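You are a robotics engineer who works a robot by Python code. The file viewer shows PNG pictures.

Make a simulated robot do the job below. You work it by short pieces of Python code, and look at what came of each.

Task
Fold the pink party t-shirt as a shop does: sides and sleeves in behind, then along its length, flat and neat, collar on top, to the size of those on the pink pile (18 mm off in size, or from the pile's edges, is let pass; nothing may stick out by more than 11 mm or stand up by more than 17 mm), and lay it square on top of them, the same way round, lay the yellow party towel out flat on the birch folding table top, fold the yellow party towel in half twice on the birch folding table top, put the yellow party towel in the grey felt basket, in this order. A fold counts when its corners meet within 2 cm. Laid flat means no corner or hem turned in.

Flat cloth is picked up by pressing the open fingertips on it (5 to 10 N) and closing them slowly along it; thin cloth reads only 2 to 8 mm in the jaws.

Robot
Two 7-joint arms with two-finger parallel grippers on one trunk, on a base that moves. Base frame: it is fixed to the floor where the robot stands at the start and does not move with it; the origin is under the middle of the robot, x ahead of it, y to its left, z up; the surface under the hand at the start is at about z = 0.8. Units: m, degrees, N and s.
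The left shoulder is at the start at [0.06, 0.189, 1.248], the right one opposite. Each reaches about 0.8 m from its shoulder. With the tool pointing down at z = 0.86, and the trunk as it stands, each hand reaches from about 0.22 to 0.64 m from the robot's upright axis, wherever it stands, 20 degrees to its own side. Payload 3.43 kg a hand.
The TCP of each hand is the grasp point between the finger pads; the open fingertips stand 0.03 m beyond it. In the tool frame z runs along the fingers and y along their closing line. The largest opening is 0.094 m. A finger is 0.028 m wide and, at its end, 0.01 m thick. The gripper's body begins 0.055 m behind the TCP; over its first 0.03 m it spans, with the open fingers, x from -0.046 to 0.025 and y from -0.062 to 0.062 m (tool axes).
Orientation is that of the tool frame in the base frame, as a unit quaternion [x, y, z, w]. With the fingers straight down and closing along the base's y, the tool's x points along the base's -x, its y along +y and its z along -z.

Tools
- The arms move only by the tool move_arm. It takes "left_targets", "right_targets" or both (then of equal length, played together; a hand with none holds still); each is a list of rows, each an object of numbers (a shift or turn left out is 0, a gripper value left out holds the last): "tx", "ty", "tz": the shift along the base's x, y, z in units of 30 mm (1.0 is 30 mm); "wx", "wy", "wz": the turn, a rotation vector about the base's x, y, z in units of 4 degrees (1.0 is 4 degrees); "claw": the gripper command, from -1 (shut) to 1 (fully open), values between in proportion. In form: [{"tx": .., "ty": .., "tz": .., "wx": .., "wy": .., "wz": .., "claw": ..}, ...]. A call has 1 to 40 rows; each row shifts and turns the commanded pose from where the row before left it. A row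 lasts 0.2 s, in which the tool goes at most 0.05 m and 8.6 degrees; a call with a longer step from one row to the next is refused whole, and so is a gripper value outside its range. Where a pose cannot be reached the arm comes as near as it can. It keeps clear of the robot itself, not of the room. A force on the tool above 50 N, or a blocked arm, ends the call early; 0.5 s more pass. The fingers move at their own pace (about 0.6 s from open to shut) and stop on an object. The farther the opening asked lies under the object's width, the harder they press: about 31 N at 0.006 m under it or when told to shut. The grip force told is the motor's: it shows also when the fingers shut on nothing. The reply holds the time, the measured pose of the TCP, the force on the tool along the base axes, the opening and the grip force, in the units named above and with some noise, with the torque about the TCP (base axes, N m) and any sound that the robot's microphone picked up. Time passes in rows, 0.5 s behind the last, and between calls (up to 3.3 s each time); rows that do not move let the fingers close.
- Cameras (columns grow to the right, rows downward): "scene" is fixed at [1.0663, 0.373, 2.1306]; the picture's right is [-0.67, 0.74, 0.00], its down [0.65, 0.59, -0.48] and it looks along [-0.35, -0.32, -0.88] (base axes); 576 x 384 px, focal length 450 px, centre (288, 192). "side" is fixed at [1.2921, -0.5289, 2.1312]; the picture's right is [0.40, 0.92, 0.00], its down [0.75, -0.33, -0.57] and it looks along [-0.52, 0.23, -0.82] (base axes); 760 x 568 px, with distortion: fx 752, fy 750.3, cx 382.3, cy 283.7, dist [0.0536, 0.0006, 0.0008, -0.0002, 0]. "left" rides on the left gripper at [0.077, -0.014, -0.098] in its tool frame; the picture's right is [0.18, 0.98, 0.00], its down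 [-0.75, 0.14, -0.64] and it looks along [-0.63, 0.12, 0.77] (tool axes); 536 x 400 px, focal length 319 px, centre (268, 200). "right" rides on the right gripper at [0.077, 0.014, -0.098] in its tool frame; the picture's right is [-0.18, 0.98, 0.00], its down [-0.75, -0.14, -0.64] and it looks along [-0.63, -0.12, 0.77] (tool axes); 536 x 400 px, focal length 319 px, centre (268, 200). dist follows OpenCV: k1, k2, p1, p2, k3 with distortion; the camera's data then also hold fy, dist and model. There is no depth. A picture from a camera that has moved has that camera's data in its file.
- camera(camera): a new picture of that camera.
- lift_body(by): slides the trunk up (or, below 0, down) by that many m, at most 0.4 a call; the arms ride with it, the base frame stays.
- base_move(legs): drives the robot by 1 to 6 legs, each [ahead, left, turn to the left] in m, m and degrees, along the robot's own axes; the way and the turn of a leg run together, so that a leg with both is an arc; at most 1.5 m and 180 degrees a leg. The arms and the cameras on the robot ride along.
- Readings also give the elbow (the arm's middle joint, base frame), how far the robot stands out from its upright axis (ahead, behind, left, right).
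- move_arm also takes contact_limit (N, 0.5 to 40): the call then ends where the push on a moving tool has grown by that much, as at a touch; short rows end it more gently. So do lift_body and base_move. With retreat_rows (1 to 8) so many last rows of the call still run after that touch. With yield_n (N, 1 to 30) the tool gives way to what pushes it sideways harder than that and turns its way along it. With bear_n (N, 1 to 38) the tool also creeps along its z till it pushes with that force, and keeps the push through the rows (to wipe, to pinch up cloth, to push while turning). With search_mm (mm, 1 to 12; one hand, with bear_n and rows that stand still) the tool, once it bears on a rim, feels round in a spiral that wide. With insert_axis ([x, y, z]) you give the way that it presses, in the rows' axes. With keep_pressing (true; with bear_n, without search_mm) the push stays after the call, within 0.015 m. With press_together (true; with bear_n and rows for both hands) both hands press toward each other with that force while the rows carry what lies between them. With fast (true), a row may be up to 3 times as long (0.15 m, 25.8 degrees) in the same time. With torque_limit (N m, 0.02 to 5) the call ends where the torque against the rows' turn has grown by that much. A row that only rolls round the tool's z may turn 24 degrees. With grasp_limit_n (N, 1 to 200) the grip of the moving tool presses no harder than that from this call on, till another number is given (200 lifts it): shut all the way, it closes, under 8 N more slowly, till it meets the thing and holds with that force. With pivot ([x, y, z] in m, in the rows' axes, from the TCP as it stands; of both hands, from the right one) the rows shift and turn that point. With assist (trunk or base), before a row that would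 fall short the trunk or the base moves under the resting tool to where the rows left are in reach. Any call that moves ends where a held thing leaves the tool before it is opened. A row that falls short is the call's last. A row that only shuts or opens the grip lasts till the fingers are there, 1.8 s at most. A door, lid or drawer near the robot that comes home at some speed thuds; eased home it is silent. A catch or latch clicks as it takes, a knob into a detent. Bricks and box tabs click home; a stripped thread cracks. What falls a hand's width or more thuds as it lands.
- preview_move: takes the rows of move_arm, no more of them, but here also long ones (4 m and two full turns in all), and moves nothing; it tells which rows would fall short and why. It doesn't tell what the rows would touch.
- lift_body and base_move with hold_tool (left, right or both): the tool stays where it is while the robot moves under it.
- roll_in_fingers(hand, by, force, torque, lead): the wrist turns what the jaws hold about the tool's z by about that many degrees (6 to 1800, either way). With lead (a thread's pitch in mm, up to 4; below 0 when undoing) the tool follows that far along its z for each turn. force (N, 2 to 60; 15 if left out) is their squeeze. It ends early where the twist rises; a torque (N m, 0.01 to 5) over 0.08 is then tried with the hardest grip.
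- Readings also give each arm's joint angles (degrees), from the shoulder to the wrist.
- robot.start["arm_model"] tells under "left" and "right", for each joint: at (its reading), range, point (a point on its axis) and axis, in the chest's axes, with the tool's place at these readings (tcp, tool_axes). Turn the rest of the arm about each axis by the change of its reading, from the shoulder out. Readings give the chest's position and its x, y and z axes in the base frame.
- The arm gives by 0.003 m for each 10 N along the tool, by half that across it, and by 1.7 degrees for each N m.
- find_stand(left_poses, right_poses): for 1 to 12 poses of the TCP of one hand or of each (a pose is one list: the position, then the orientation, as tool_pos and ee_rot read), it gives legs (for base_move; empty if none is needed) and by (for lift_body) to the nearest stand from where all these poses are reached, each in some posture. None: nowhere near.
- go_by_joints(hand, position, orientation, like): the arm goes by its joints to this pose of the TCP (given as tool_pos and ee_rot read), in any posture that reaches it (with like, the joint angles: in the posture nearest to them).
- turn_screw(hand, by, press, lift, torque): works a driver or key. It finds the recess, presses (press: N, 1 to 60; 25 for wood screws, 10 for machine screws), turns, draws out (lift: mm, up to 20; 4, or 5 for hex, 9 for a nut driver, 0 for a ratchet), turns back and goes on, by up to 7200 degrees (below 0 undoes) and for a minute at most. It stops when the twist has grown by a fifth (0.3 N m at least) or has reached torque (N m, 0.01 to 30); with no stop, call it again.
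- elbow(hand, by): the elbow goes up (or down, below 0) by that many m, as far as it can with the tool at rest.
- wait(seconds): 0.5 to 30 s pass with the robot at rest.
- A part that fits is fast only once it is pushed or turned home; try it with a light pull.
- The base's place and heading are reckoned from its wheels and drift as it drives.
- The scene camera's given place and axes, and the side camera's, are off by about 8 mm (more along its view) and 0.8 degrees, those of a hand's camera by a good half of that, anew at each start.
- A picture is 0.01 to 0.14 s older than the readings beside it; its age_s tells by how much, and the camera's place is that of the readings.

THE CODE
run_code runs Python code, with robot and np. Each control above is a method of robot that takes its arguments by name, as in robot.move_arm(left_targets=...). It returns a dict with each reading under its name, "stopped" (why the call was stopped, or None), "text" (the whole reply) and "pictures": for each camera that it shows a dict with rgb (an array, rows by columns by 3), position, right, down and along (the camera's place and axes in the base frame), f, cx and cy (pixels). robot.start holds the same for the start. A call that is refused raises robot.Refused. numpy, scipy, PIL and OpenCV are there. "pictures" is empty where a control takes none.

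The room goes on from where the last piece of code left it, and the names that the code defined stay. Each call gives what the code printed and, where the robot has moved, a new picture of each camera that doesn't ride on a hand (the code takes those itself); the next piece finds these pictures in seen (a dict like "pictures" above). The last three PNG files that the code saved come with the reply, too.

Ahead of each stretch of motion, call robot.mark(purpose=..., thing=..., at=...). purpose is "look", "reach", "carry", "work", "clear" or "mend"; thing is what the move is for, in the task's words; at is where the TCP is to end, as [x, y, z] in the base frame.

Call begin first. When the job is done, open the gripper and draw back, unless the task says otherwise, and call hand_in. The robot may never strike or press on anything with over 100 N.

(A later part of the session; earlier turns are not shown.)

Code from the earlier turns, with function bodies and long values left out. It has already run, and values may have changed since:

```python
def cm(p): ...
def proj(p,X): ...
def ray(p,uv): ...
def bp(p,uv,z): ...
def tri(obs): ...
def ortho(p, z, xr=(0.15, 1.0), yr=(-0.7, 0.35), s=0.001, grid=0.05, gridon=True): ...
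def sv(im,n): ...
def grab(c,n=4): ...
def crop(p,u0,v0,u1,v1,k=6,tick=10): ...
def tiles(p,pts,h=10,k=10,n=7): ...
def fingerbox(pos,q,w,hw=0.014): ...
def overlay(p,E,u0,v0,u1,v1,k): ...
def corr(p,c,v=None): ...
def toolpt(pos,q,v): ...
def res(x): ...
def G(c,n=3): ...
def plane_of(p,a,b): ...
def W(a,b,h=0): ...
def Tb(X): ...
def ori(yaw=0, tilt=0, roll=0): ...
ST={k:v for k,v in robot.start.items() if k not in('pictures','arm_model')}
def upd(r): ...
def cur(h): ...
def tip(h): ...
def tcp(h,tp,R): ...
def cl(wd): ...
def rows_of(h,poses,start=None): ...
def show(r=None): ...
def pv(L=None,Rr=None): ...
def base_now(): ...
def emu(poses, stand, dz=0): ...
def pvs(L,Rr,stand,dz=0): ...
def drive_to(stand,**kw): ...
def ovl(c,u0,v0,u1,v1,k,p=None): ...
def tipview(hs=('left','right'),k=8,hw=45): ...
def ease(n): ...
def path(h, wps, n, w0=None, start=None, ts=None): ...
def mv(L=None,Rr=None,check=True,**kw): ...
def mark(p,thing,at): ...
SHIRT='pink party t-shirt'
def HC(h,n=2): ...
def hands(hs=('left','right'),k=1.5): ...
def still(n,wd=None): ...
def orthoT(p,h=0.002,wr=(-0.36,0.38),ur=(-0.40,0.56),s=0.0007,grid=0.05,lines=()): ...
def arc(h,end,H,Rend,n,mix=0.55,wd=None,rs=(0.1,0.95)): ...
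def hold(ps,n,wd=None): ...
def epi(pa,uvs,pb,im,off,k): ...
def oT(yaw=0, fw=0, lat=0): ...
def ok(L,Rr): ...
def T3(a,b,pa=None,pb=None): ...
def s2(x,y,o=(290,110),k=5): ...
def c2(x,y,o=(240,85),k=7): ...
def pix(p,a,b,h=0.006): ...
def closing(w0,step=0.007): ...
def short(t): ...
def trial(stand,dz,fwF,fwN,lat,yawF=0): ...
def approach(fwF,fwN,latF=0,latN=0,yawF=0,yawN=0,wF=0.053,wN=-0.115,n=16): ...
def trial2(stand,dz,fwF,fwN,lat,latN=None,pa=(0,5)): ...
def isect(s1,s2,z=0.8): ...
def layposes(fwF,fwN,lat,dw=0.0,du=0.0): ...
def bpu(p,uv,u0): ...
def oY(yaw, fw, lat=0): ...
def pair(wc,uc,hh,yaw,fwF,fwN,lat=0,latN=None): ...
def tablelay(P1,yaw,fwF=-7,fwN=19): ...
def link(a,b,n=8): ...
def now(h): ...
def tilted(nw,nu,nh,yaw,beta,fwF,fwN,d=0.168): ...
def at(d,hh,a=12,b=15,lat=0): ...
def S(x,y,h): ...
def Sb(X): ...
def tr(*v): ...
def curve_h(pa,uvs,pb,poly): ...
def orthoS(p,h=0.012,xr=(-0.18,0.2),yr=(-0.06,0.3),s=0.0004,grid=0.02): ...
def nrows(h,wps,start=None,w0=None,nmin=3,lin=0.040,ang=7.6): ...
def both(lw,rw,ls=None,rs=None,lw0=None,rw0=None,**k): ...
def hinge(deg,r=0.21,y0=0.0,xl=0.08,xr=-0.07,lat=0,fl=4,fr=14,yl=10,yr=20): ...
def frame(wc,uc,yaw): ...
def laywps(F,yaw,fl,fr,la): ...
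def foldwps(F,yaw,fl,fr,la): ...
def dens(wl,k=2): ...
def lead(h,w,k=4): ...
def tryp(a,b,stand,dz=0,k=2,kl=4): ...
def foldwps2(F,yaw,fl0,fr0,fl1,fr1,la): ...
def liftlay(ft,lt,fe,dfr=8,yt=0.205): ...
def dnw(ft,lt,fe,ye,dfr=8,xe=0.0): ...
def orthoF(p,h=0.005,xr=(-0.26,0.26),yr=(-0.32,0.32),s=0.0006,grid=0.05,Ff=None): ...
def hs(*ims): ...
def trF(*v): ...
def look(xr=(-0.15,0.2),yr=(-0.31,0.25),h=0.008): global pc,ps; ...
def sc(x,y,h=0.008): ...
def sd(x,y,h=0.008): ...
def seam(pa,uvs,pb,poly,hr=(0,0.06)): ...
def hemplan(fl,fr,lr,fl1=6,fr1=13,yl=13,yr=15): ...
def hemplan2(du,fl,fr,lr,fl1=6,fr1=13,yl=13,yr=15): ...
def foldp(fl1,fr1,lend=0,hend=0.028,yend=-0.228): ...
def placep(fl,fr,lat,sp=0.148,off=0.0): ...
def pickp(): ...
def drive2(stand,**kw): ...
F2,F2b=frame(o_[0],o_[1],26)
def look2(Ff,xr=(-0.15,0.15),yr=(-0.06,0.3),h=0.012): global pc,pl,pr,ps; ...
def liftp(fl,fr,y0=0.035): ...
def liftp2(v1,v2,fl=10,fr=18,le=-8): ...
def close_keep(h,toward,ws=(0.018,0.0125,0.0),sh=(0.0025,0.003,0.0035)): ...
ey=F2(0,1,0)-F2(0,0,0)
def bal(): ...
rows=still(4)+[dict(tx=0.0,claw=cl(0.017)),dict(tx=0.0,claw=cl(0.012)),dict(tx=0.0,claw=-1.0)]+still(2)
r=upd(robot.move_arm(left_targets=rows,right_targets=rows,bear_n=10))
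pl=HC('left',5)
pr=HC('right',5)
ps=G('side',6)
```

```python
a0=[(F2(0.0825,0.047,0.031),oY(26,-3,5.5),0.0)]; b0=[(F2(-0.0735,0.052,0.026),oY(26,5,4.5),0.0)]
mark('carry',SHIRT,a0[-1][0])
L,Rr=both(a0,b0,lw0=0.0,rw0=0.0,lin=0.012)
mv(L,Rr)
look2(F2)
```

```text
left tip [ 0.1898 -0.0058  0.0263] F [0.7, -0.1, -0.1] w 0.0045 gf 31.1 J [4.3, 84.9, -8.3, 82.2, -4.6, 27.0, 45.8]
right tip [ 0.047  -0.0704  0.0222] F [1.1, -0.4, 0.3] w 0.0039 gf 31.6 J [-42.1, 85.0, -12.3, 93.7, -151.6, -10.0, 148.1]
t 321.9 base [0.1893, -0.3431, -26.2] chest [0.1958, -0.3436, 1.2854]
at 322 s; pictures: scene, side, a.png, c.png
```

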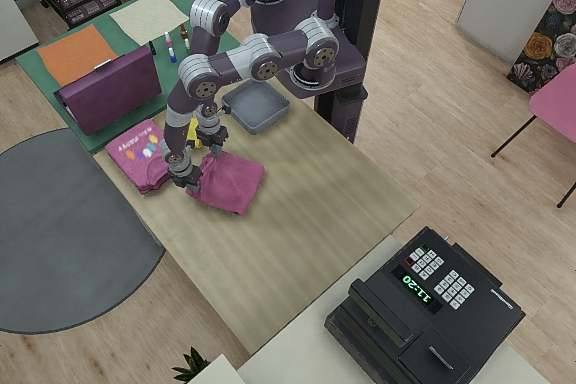

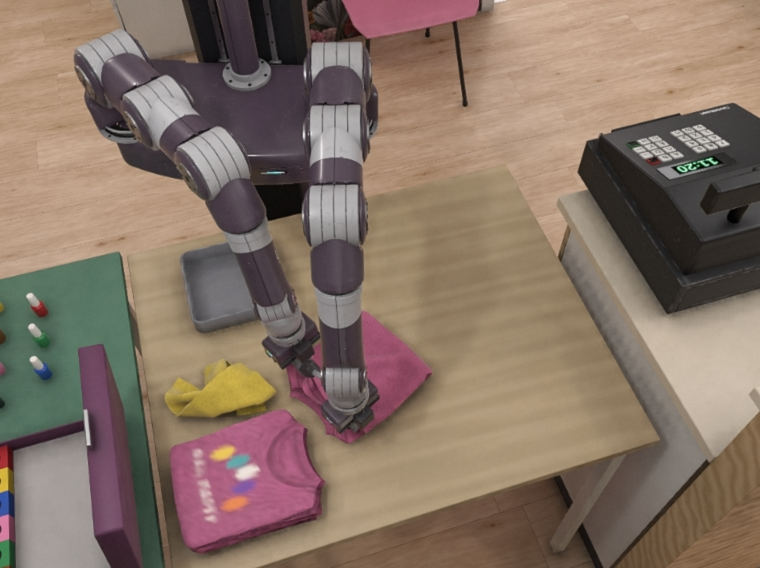

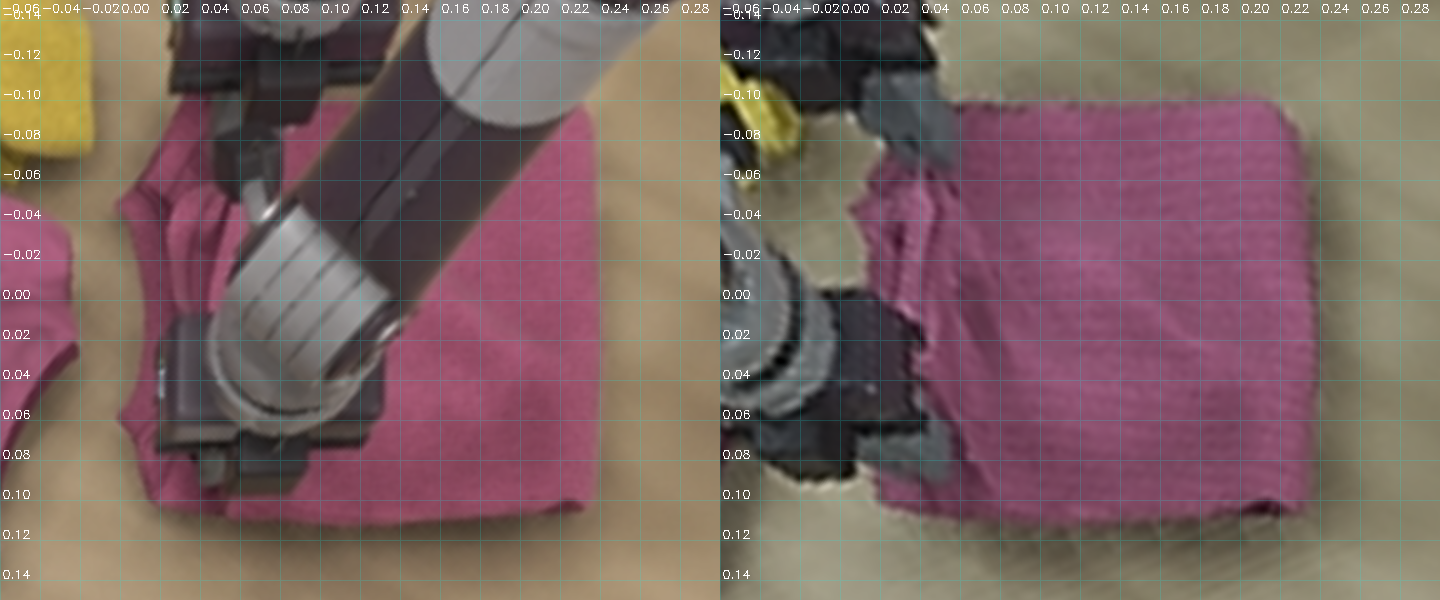

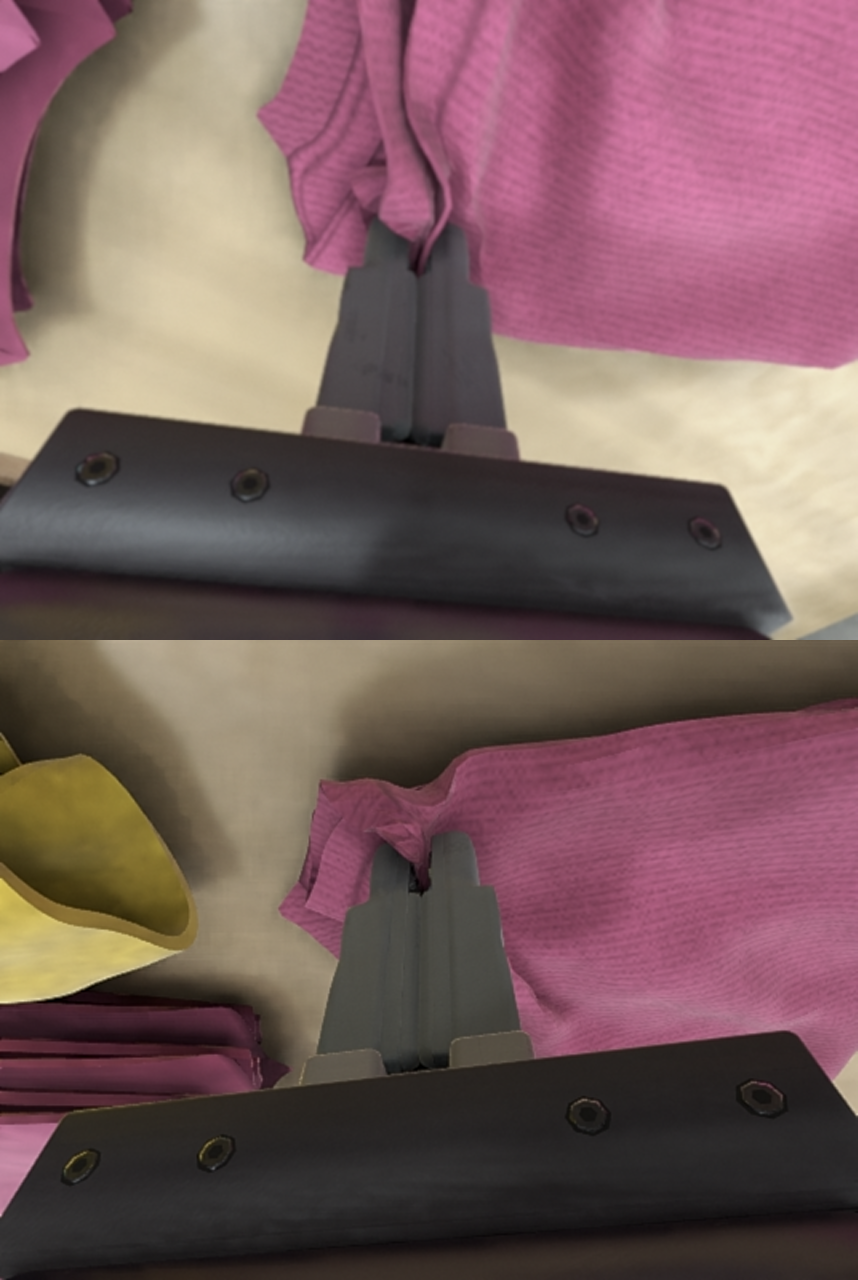

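```python
k=dict(xr=(-0.13,0.13),yr=(-0.03,0.11),s=0.0003,grid=0.01,Ff=F2)
sv(hs(orthoF(pl,0.003,**k),orthoF(pr,0.003,**k),orthoF(ps,0.003,**k)),'a.png')
```

```text
at 322 s; pictures: a.png
```

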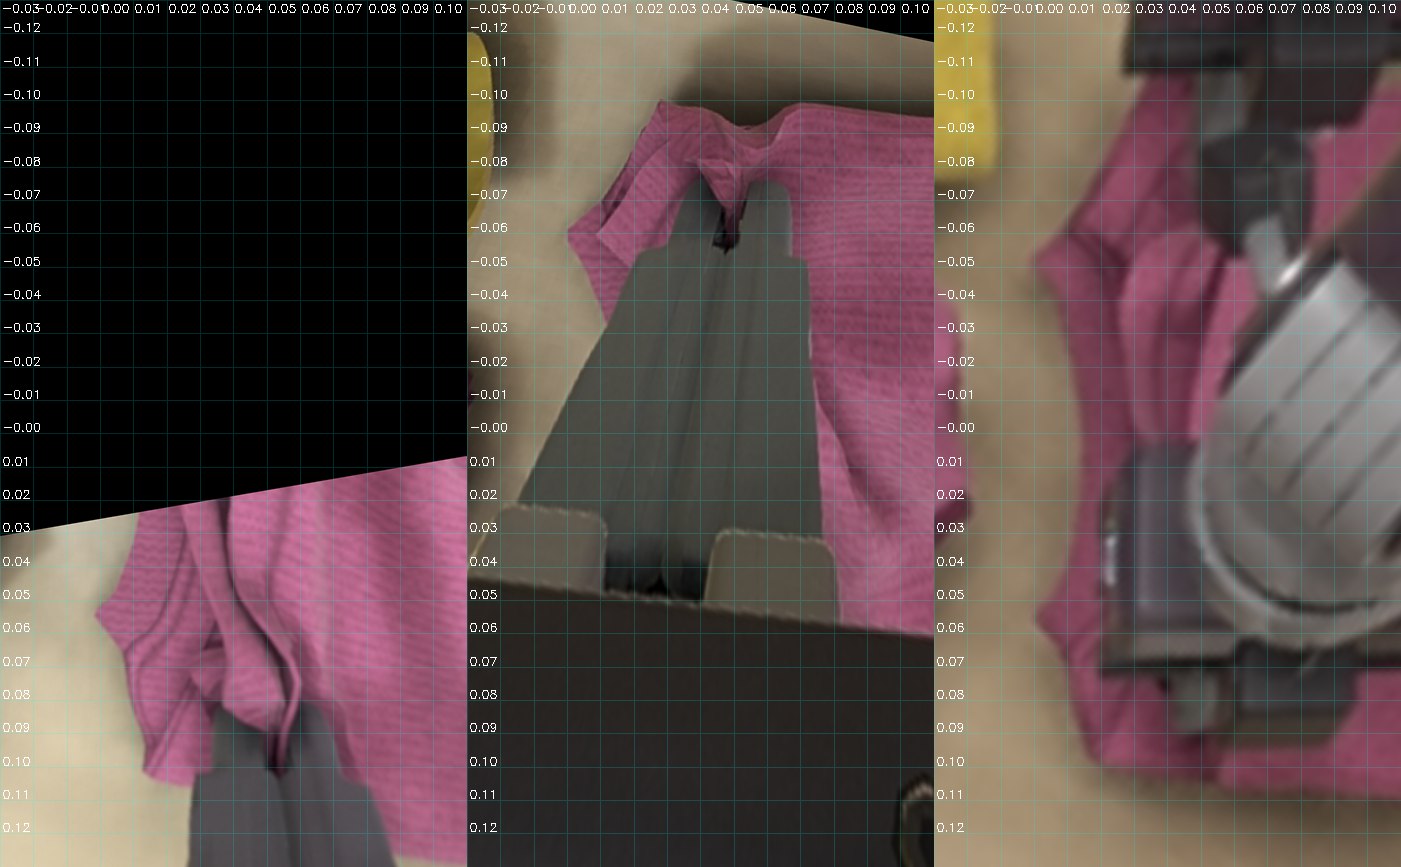

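```python
L=[(F2(0.0825,0.054,0.027),oY(26,-3,5),0.0),(F2(0.0825,0.052,0.027),oY(26,-3,5),0.018),(F2(0.085,0.043,0.029),oY(26,-3,5),0.04),(F2(0.089,0.034,0.029),oY(26,-2.5,4.5),0.058),(F2(0.089,0.034,0.024),oY(26,-2.5,4.5),0.058)]
Rr=[(F2(-0.0735,0.059,0.022),oY(26,5,4.5),0.0),(F2(-0.0735,0.057,0.022),oY(26,5,4.5),0.018),(F2(-0.078,0.049,0.024),oY(26,4.5,4.5),0.04),(F2(-0.085,0.040,0.024),oY(26,3.5,4.5),0.061),(F2(-0.085,0.040,0.019),oY(26,3.5,4.5),0.061)]
mark('mend',SHIRT,L[-1][0])
mv(L,Rr)
T0={h:np.array(ST[h+'_ft_torque']) for h in ('left','right')}; F0={h:np.array(ST[h+'_force']) for h in ('left','right')}
look2(F2)
sv(hs(orthoF(pl,0.003,**k),orthoF(pr,0.003,**k),orthoF(ps,0.003,**k)),'b.png')
```

```text
left tip [ 0.2009 -0.0155  0.0241] F [0.6, -0.3, 0.2] w 0.0577 gf 0.0 J [3.8, 86.5, -8.8, 78.7, -3.0, 28.8, 45.1]
right tip [ 0.0418 -0.0864  0.0187] F [1.3, -0.5, 0.0] w 0.0606 gf 0.1 J [-40.3, 84.8, -11.5, 94.3, -151.9, -10.4, 146.6]
t 323.3 base [0.1893, -0.3431, -26.2] chest [0.1959, -0.3436, 1.2854]
at 323 s; pictures: scene, side, a.png, c.png, b.png
```

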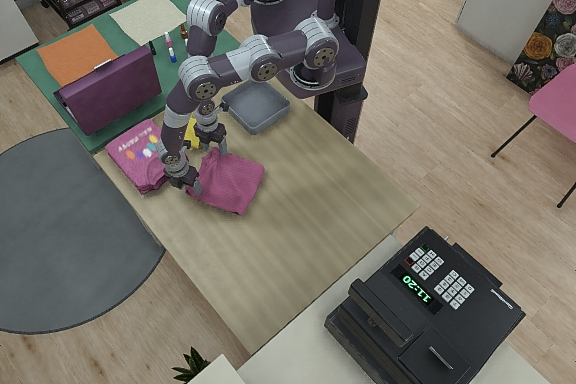

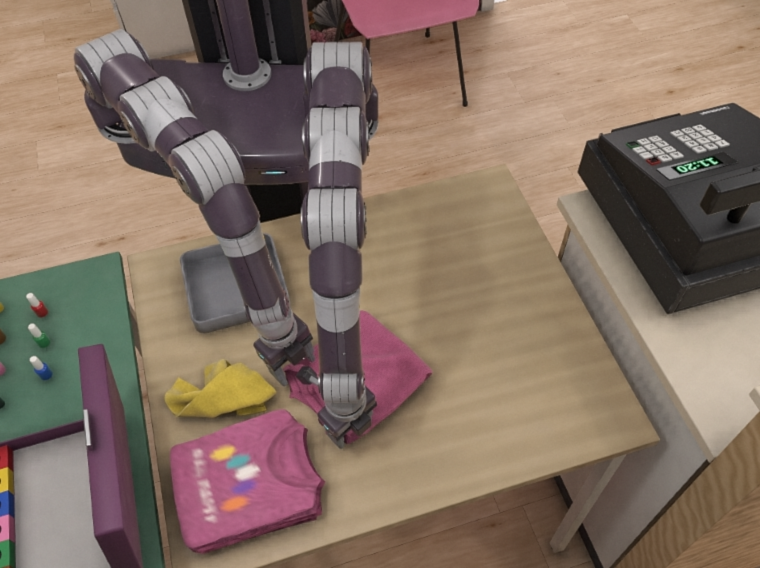

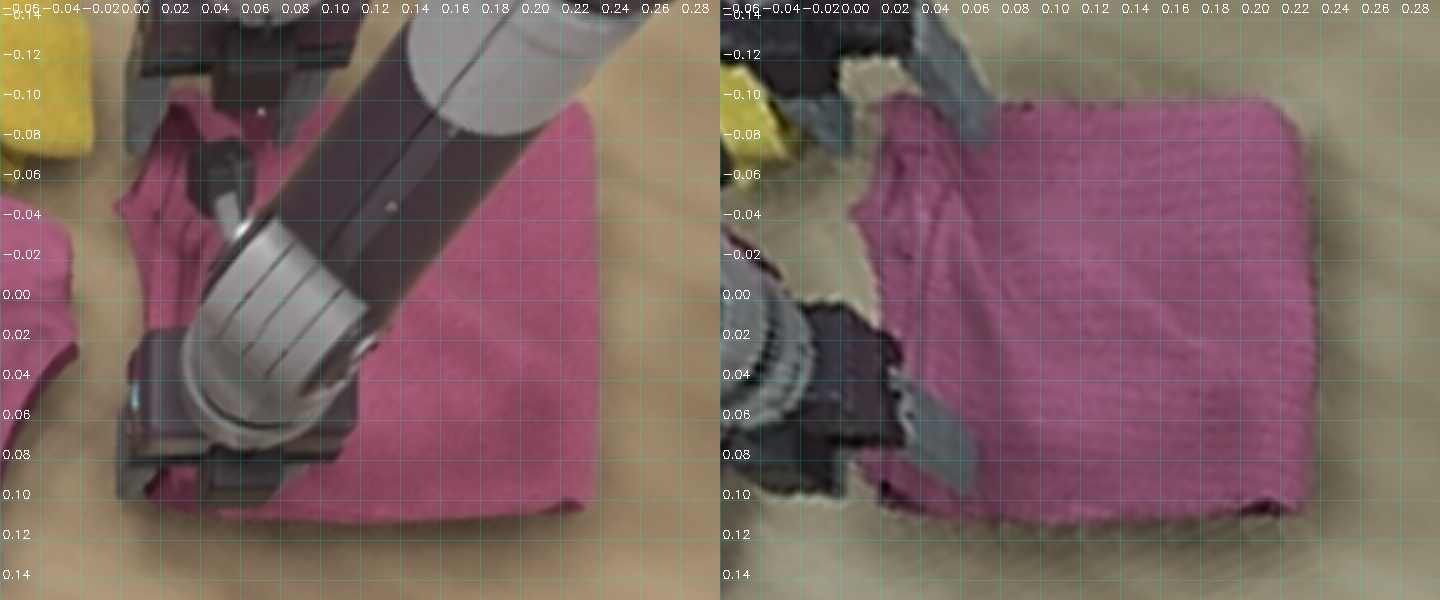

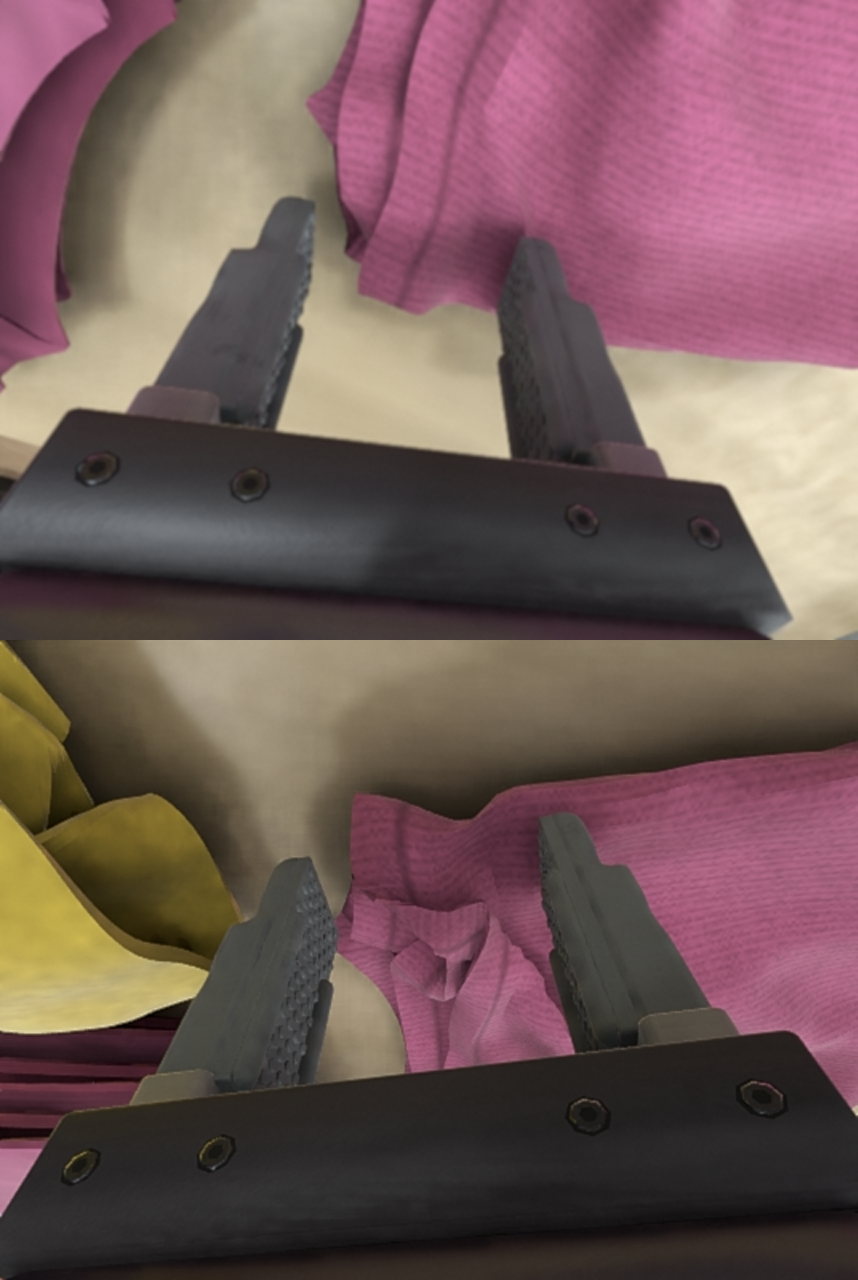

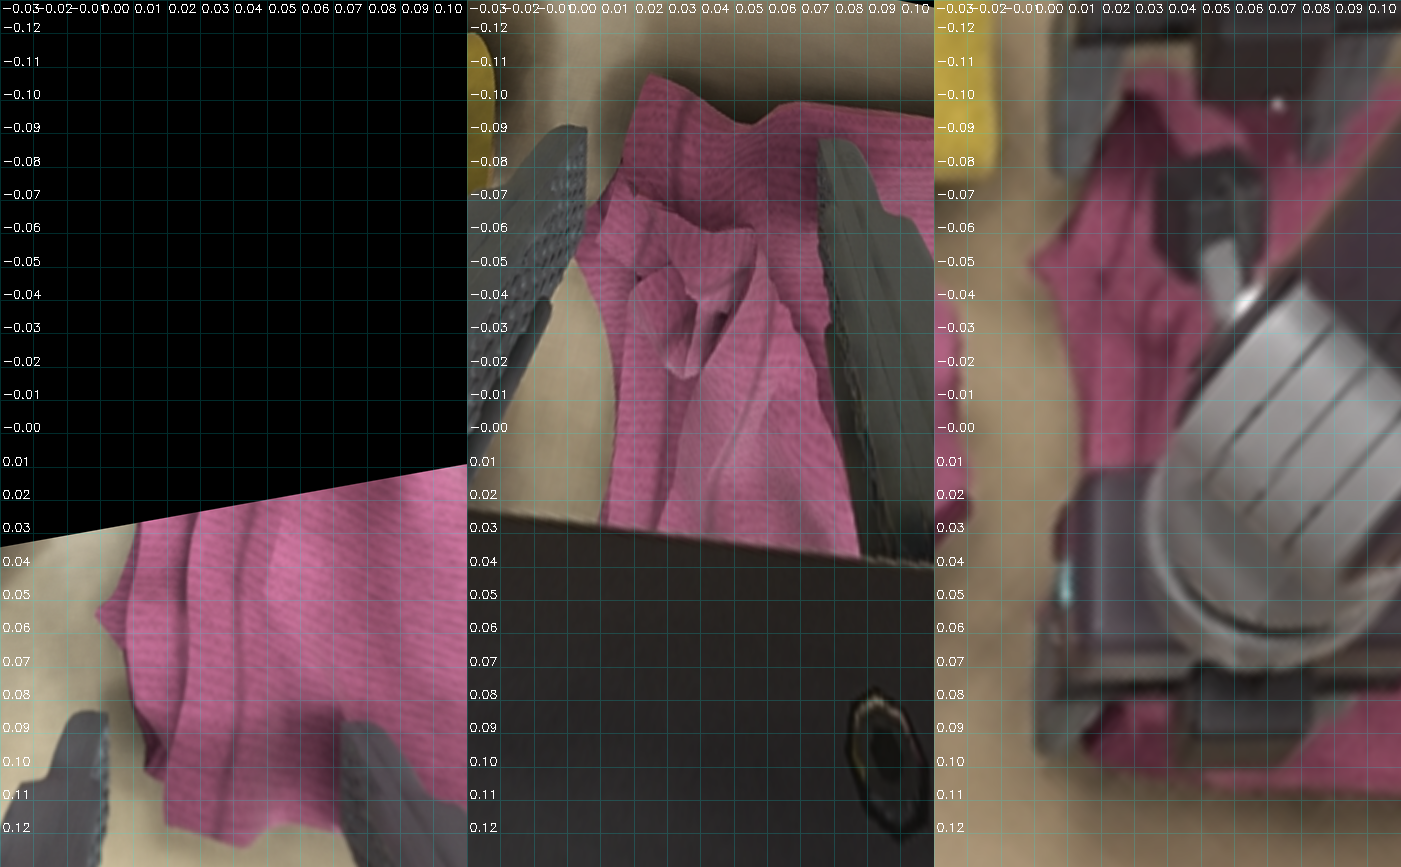

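```python
a0=[(F2(0.089,0.0345,0.0075),oY(26,-2.5,4.5),None)]; b0=[(F2(-0.085,0.0405,0.002),oY(26,3.5,4.5),None)]
mark('reach',SHIRT,a0[-1][0])
mv(path('left',a0,3),path('right',b0,3)); bal()
r=upd(robot.move_arm(left_targets=still(4),right_targets=still(4),bear_n=9)); show(r); bal()
look2(F2)
```

```text
left tip [ 0.2011 -0.015   0.008 ] F [0.8, -0.4, 2.3] w 0.0575 gf 0.2 J [3.8, 89.0, -8.5, 76.3, -3.7, 27.7, 45.7]
right tip [ 0.0415 -0.0853  0.0023] F [1.1, -0.6, 0.9] w 0.0605 gf 0.0 J [-40.7, 87.6, -11.2, 91.4, -153.4, -9.9, 148.4]
t 324.3 base [0.1893, -0.3431, -26.2] chest [0.1956, -0.3436, 1.2855]
left [0.0892 0.034  0.008 ] N [ 0.2 -0.1  2.1] centre of push y 0.0315 x 0.0101
right [-0.0851  0.0408  0.0023] N [-0.2 -0.1  0.9] centre of push y -0.0161 x 0.0474
left tip [ 0.2011 -0.0148  0.0062] F [0.7, -0.6, 7.5] w 0.0577 gf 0.0 J [3.8, 89.7, -8.6, 75.3, -4.0, 28.3, 46.1]
right tip [ 0.0421 -0.0846 -0.001 ] F [0.3, -2.3, 6.8] w 0.0603 gf 0.1 J [-40.6, 88.3, -11.2, 90.4, -152.6, -10.2, 147.6]
t 325.4 base [0.1893, -0.3431, -26.2] chest [0.1943, -0.3443, 1.2856]
left [0.0893 0.0342 0.0062] N [ 0.1 -0.3  7.3] centre of push y 0.0292 x 0.0017
right [-0.0843  0.0412 -0.001 ] N [-1.  -1.8  6.8] centre of push y 0.0286 x 0.0183
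at 326 s; pictures: scene, side, a.png, c.png
```

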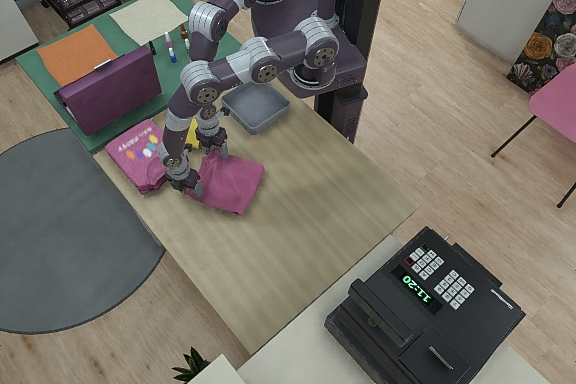

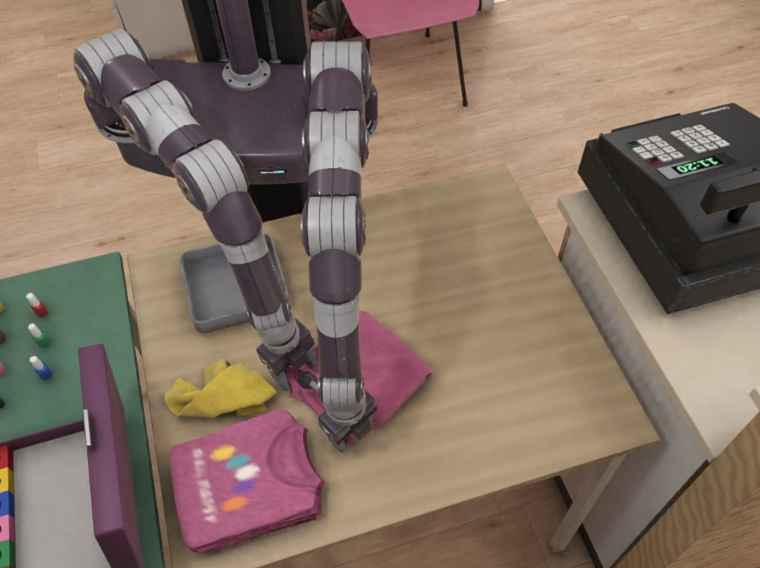

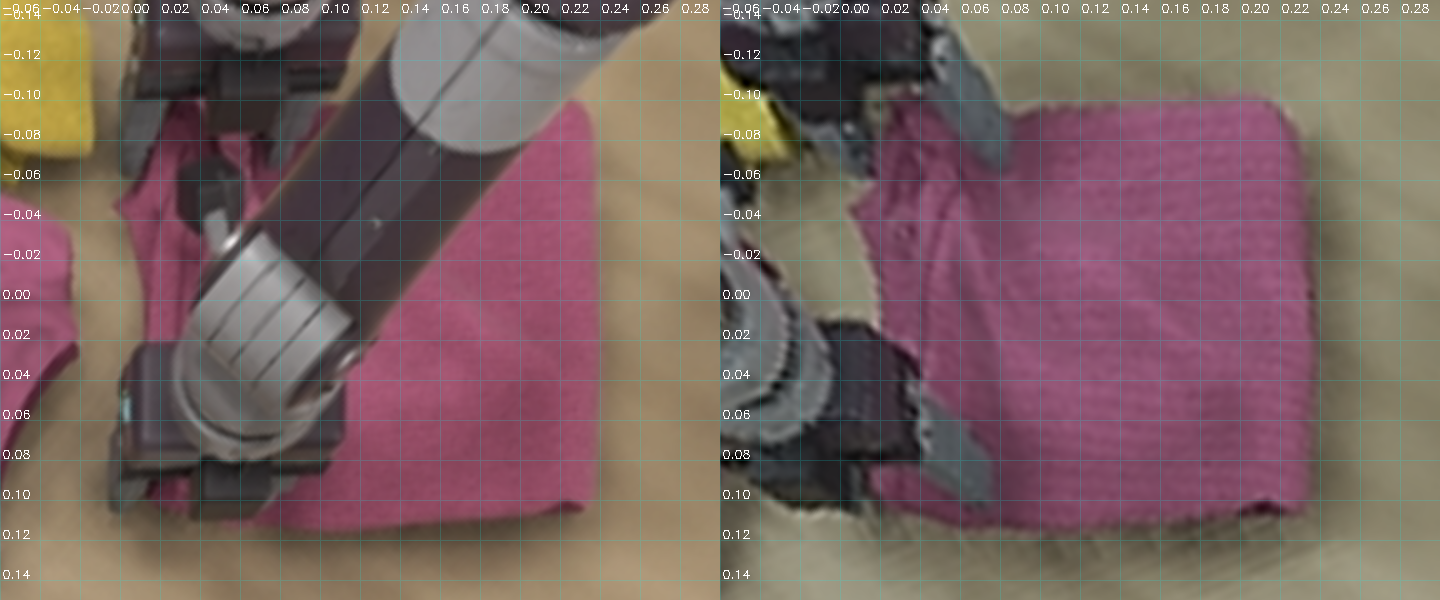

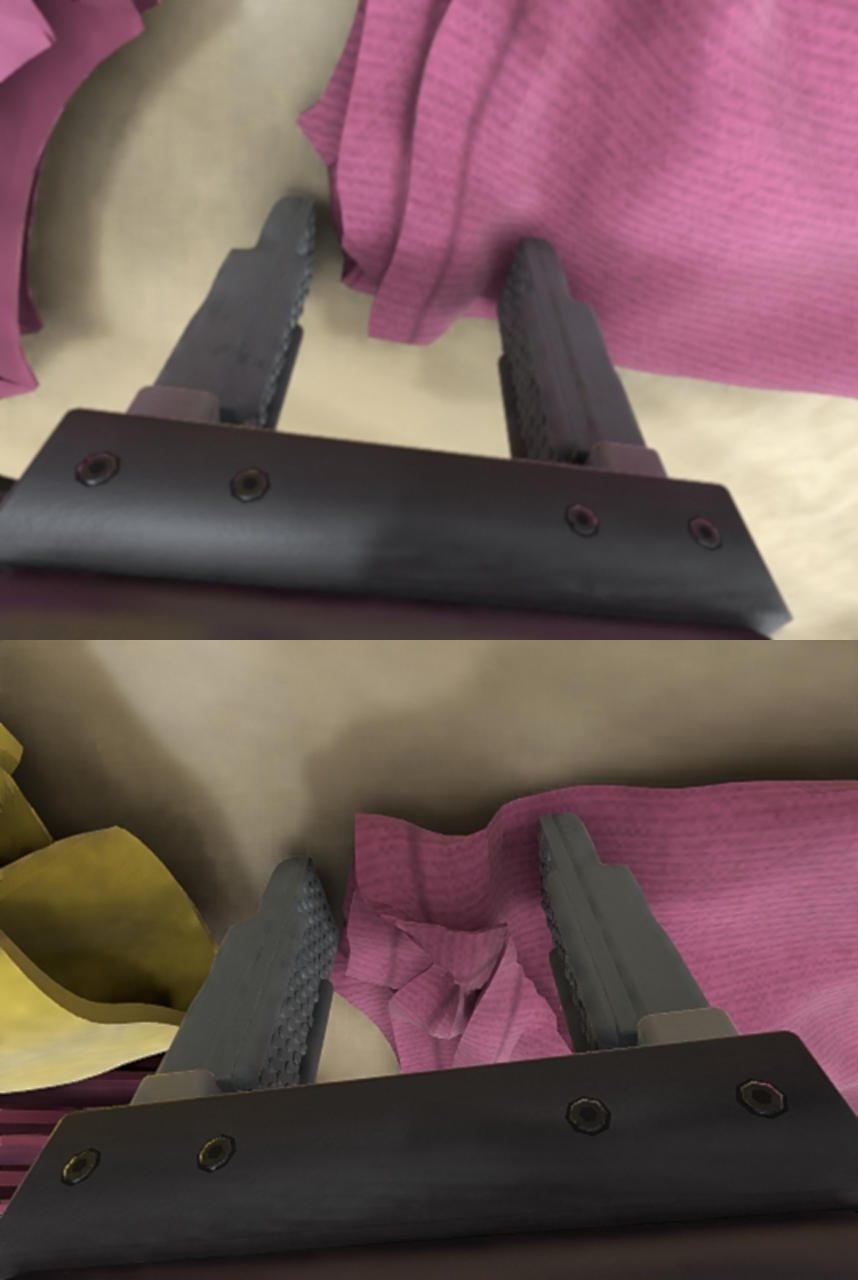

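```python
FW={'left':-2.5,'right':3.5}
def keep_in(h,seq,yaw=26,fw=None):
    # seq: (gap, lat); the +y finger's pad corner stays where it is
    R=cur(h)[1]; ax=R.apply([0,1,0]); ax*=np.sign(ax@ey); Pin=tip(h)+ax*ST[h+'_grip_width']/2; out=[]
    for g,lat in seq:
        R2=oY(yaw,FW[h] if fw is None else fw,lat); a2=R2.apply([0,1,0]); a2*=np.sign(a2@ey)
        out.append((Pin-a2*max(g,0.007)/2,R2,g))
    return out
L=keep_in('left',[(0.0577,5.8),(0.053,6.2),(0.049,6.6),(0.045,7.0),(0.041,7.5),(0.037,8.0)])
Rr=keep_in('right',[(0.0603,5.8),(0.055,6.2),(0.050,6.6),(0.045,7.0),(0.040,7.5),(0.035,8.2)])
print(ok(L,Rr))
r=upd(robot.move_arm(left_targets=rows_of('left',L)+still(1),right_targets=rows_of('right',Rr)+still(1),bear_n=9)); show(r); bal()
print([l for l in r['text'].split('\n') if 'reach' in l])
look2(F2)
```

```text
(True, 'every row is in reach')
left tip [ 0.1972 -0.0068  0.0057] F [0.8, -2.8, 9.2] w 0.0358 gf 0.0 J [3.4, 90.4, -8.7, 73.9, -8.1, 31.6, 49.8]
right tip [ 0.0367 -0.0734 -0.0003] F [1.1, -1.2, 7.7] w 0.0353 gf 0.1 J [-40.2, 88.2, -10.6, 89.9, -138.1, -12.7, 133.3]
t 328.8 base [0.1893, -0.3431, -26.2] chest [0.1942, -0.3444, 1.2855]
left [0.0892 0.0431 0.0057] N [ 0.2 -2.5  9. ] centre of push y 0.0169 x -0.0003
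right [-0.0843  0.0535 -0.0003] N [-0.2 -0.7  7.7] centre of push y -0.0119 x 0.0044
[]
at 329 s; pictures: scene, side, a.png, c.png
```

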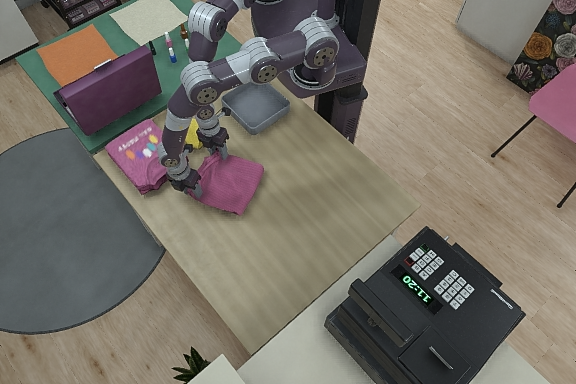

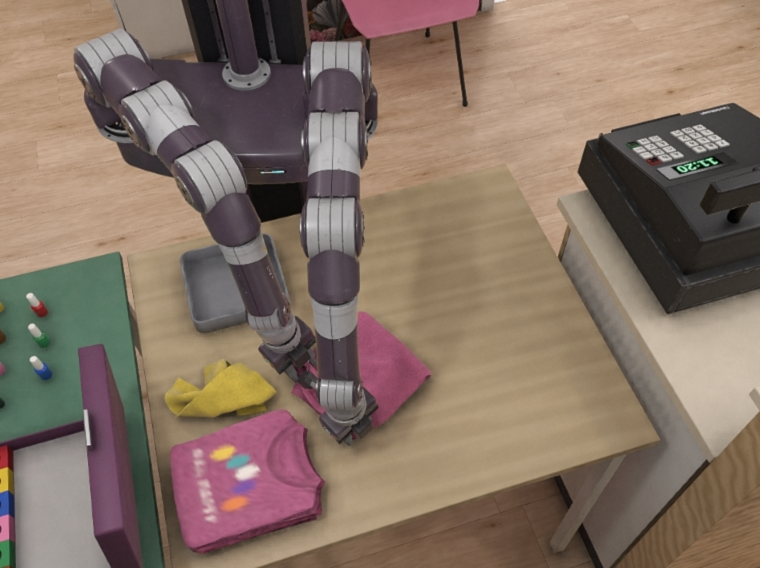

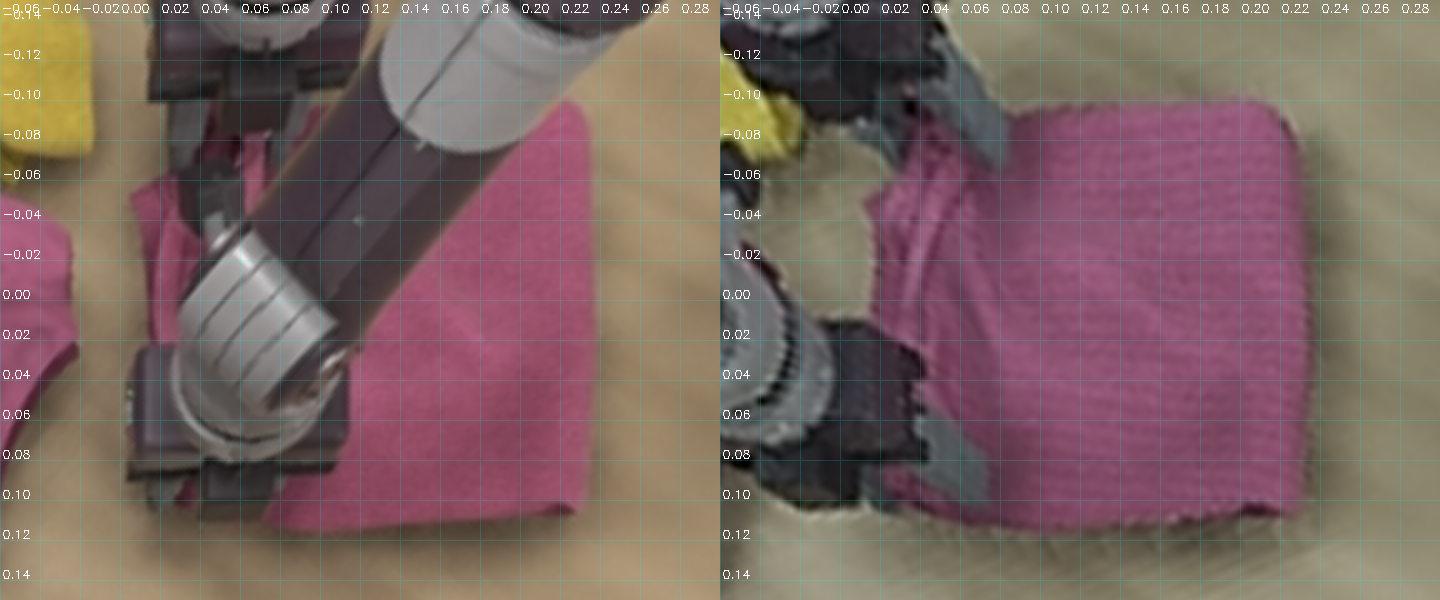

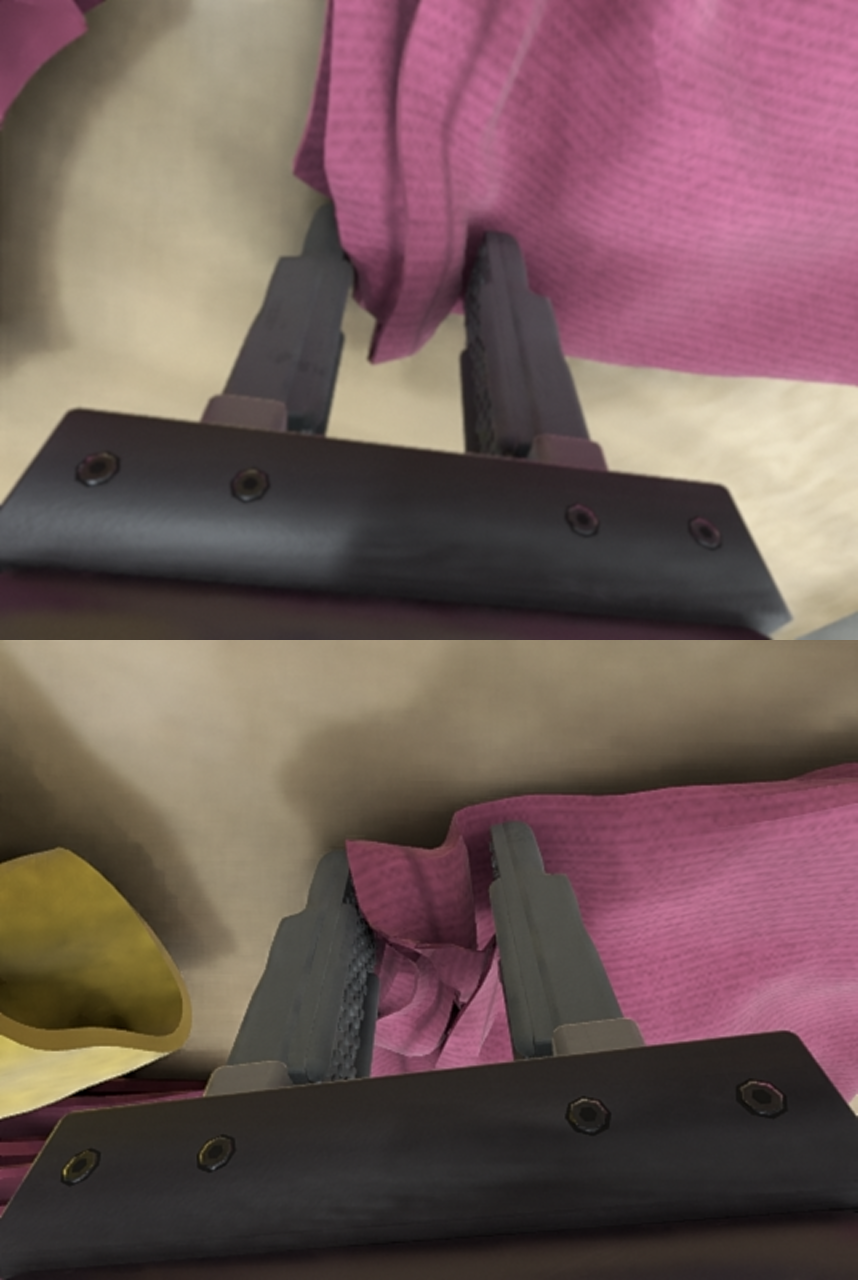

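```python
L=keep_in('left',[(0.031,9.5),(0.026,10.5),(0.021,11.5),(0.016,12),(0.012,12),(0.0,12)])
Rr=keep_in('right',[(0.031,8.6),(0.026,9.2),(0.021,10),(0.016,11),(0.012,11),(0.0,11)])
print(ok(L,Rr))
r=upd(robot.move_arm(left_targets=rows_of('left',L)+still(2),right_targets=rows_of('right',Rr)+still(2),bear_n=8)); show(r); bal()
print([l for l in r['text'].split('\n') if 'reach' in l])
look2(F2)
```

```text
(True, 'every row is in reach')
left tip [0.1903 0.0061 0.0079] F [1.2, -1.6, 7.8] w 0.0091 gf 31.1 J [3.3, 90.6, -8.6, 73.4, -12.1, 35.1, 53.5]
right tip [ 0.0313 -0.0609  0.0014] F [2.6, -1.9, 6.9] w 0.0084 gf 18.2 J [-40.7, 88.1, -10.4, 89.4, -132.6, -14.9, 128.5]
t 330.8 base [0.1893, -0.3431, -26.2] chest [0.1947, -0.3444, 1.2855]
left [0.0887 0.0577 0.0079] N [ 0.6 -1.3  7.6] centre of push y 0.002 x -0.0066
right [-0.0836  0.0672  0.0014] N [ 1.3 -1.4  6.9] centre of push y -0.0007 x 0.011
[]
at 331 s; pictures: scene, side, a.png, c.png
```

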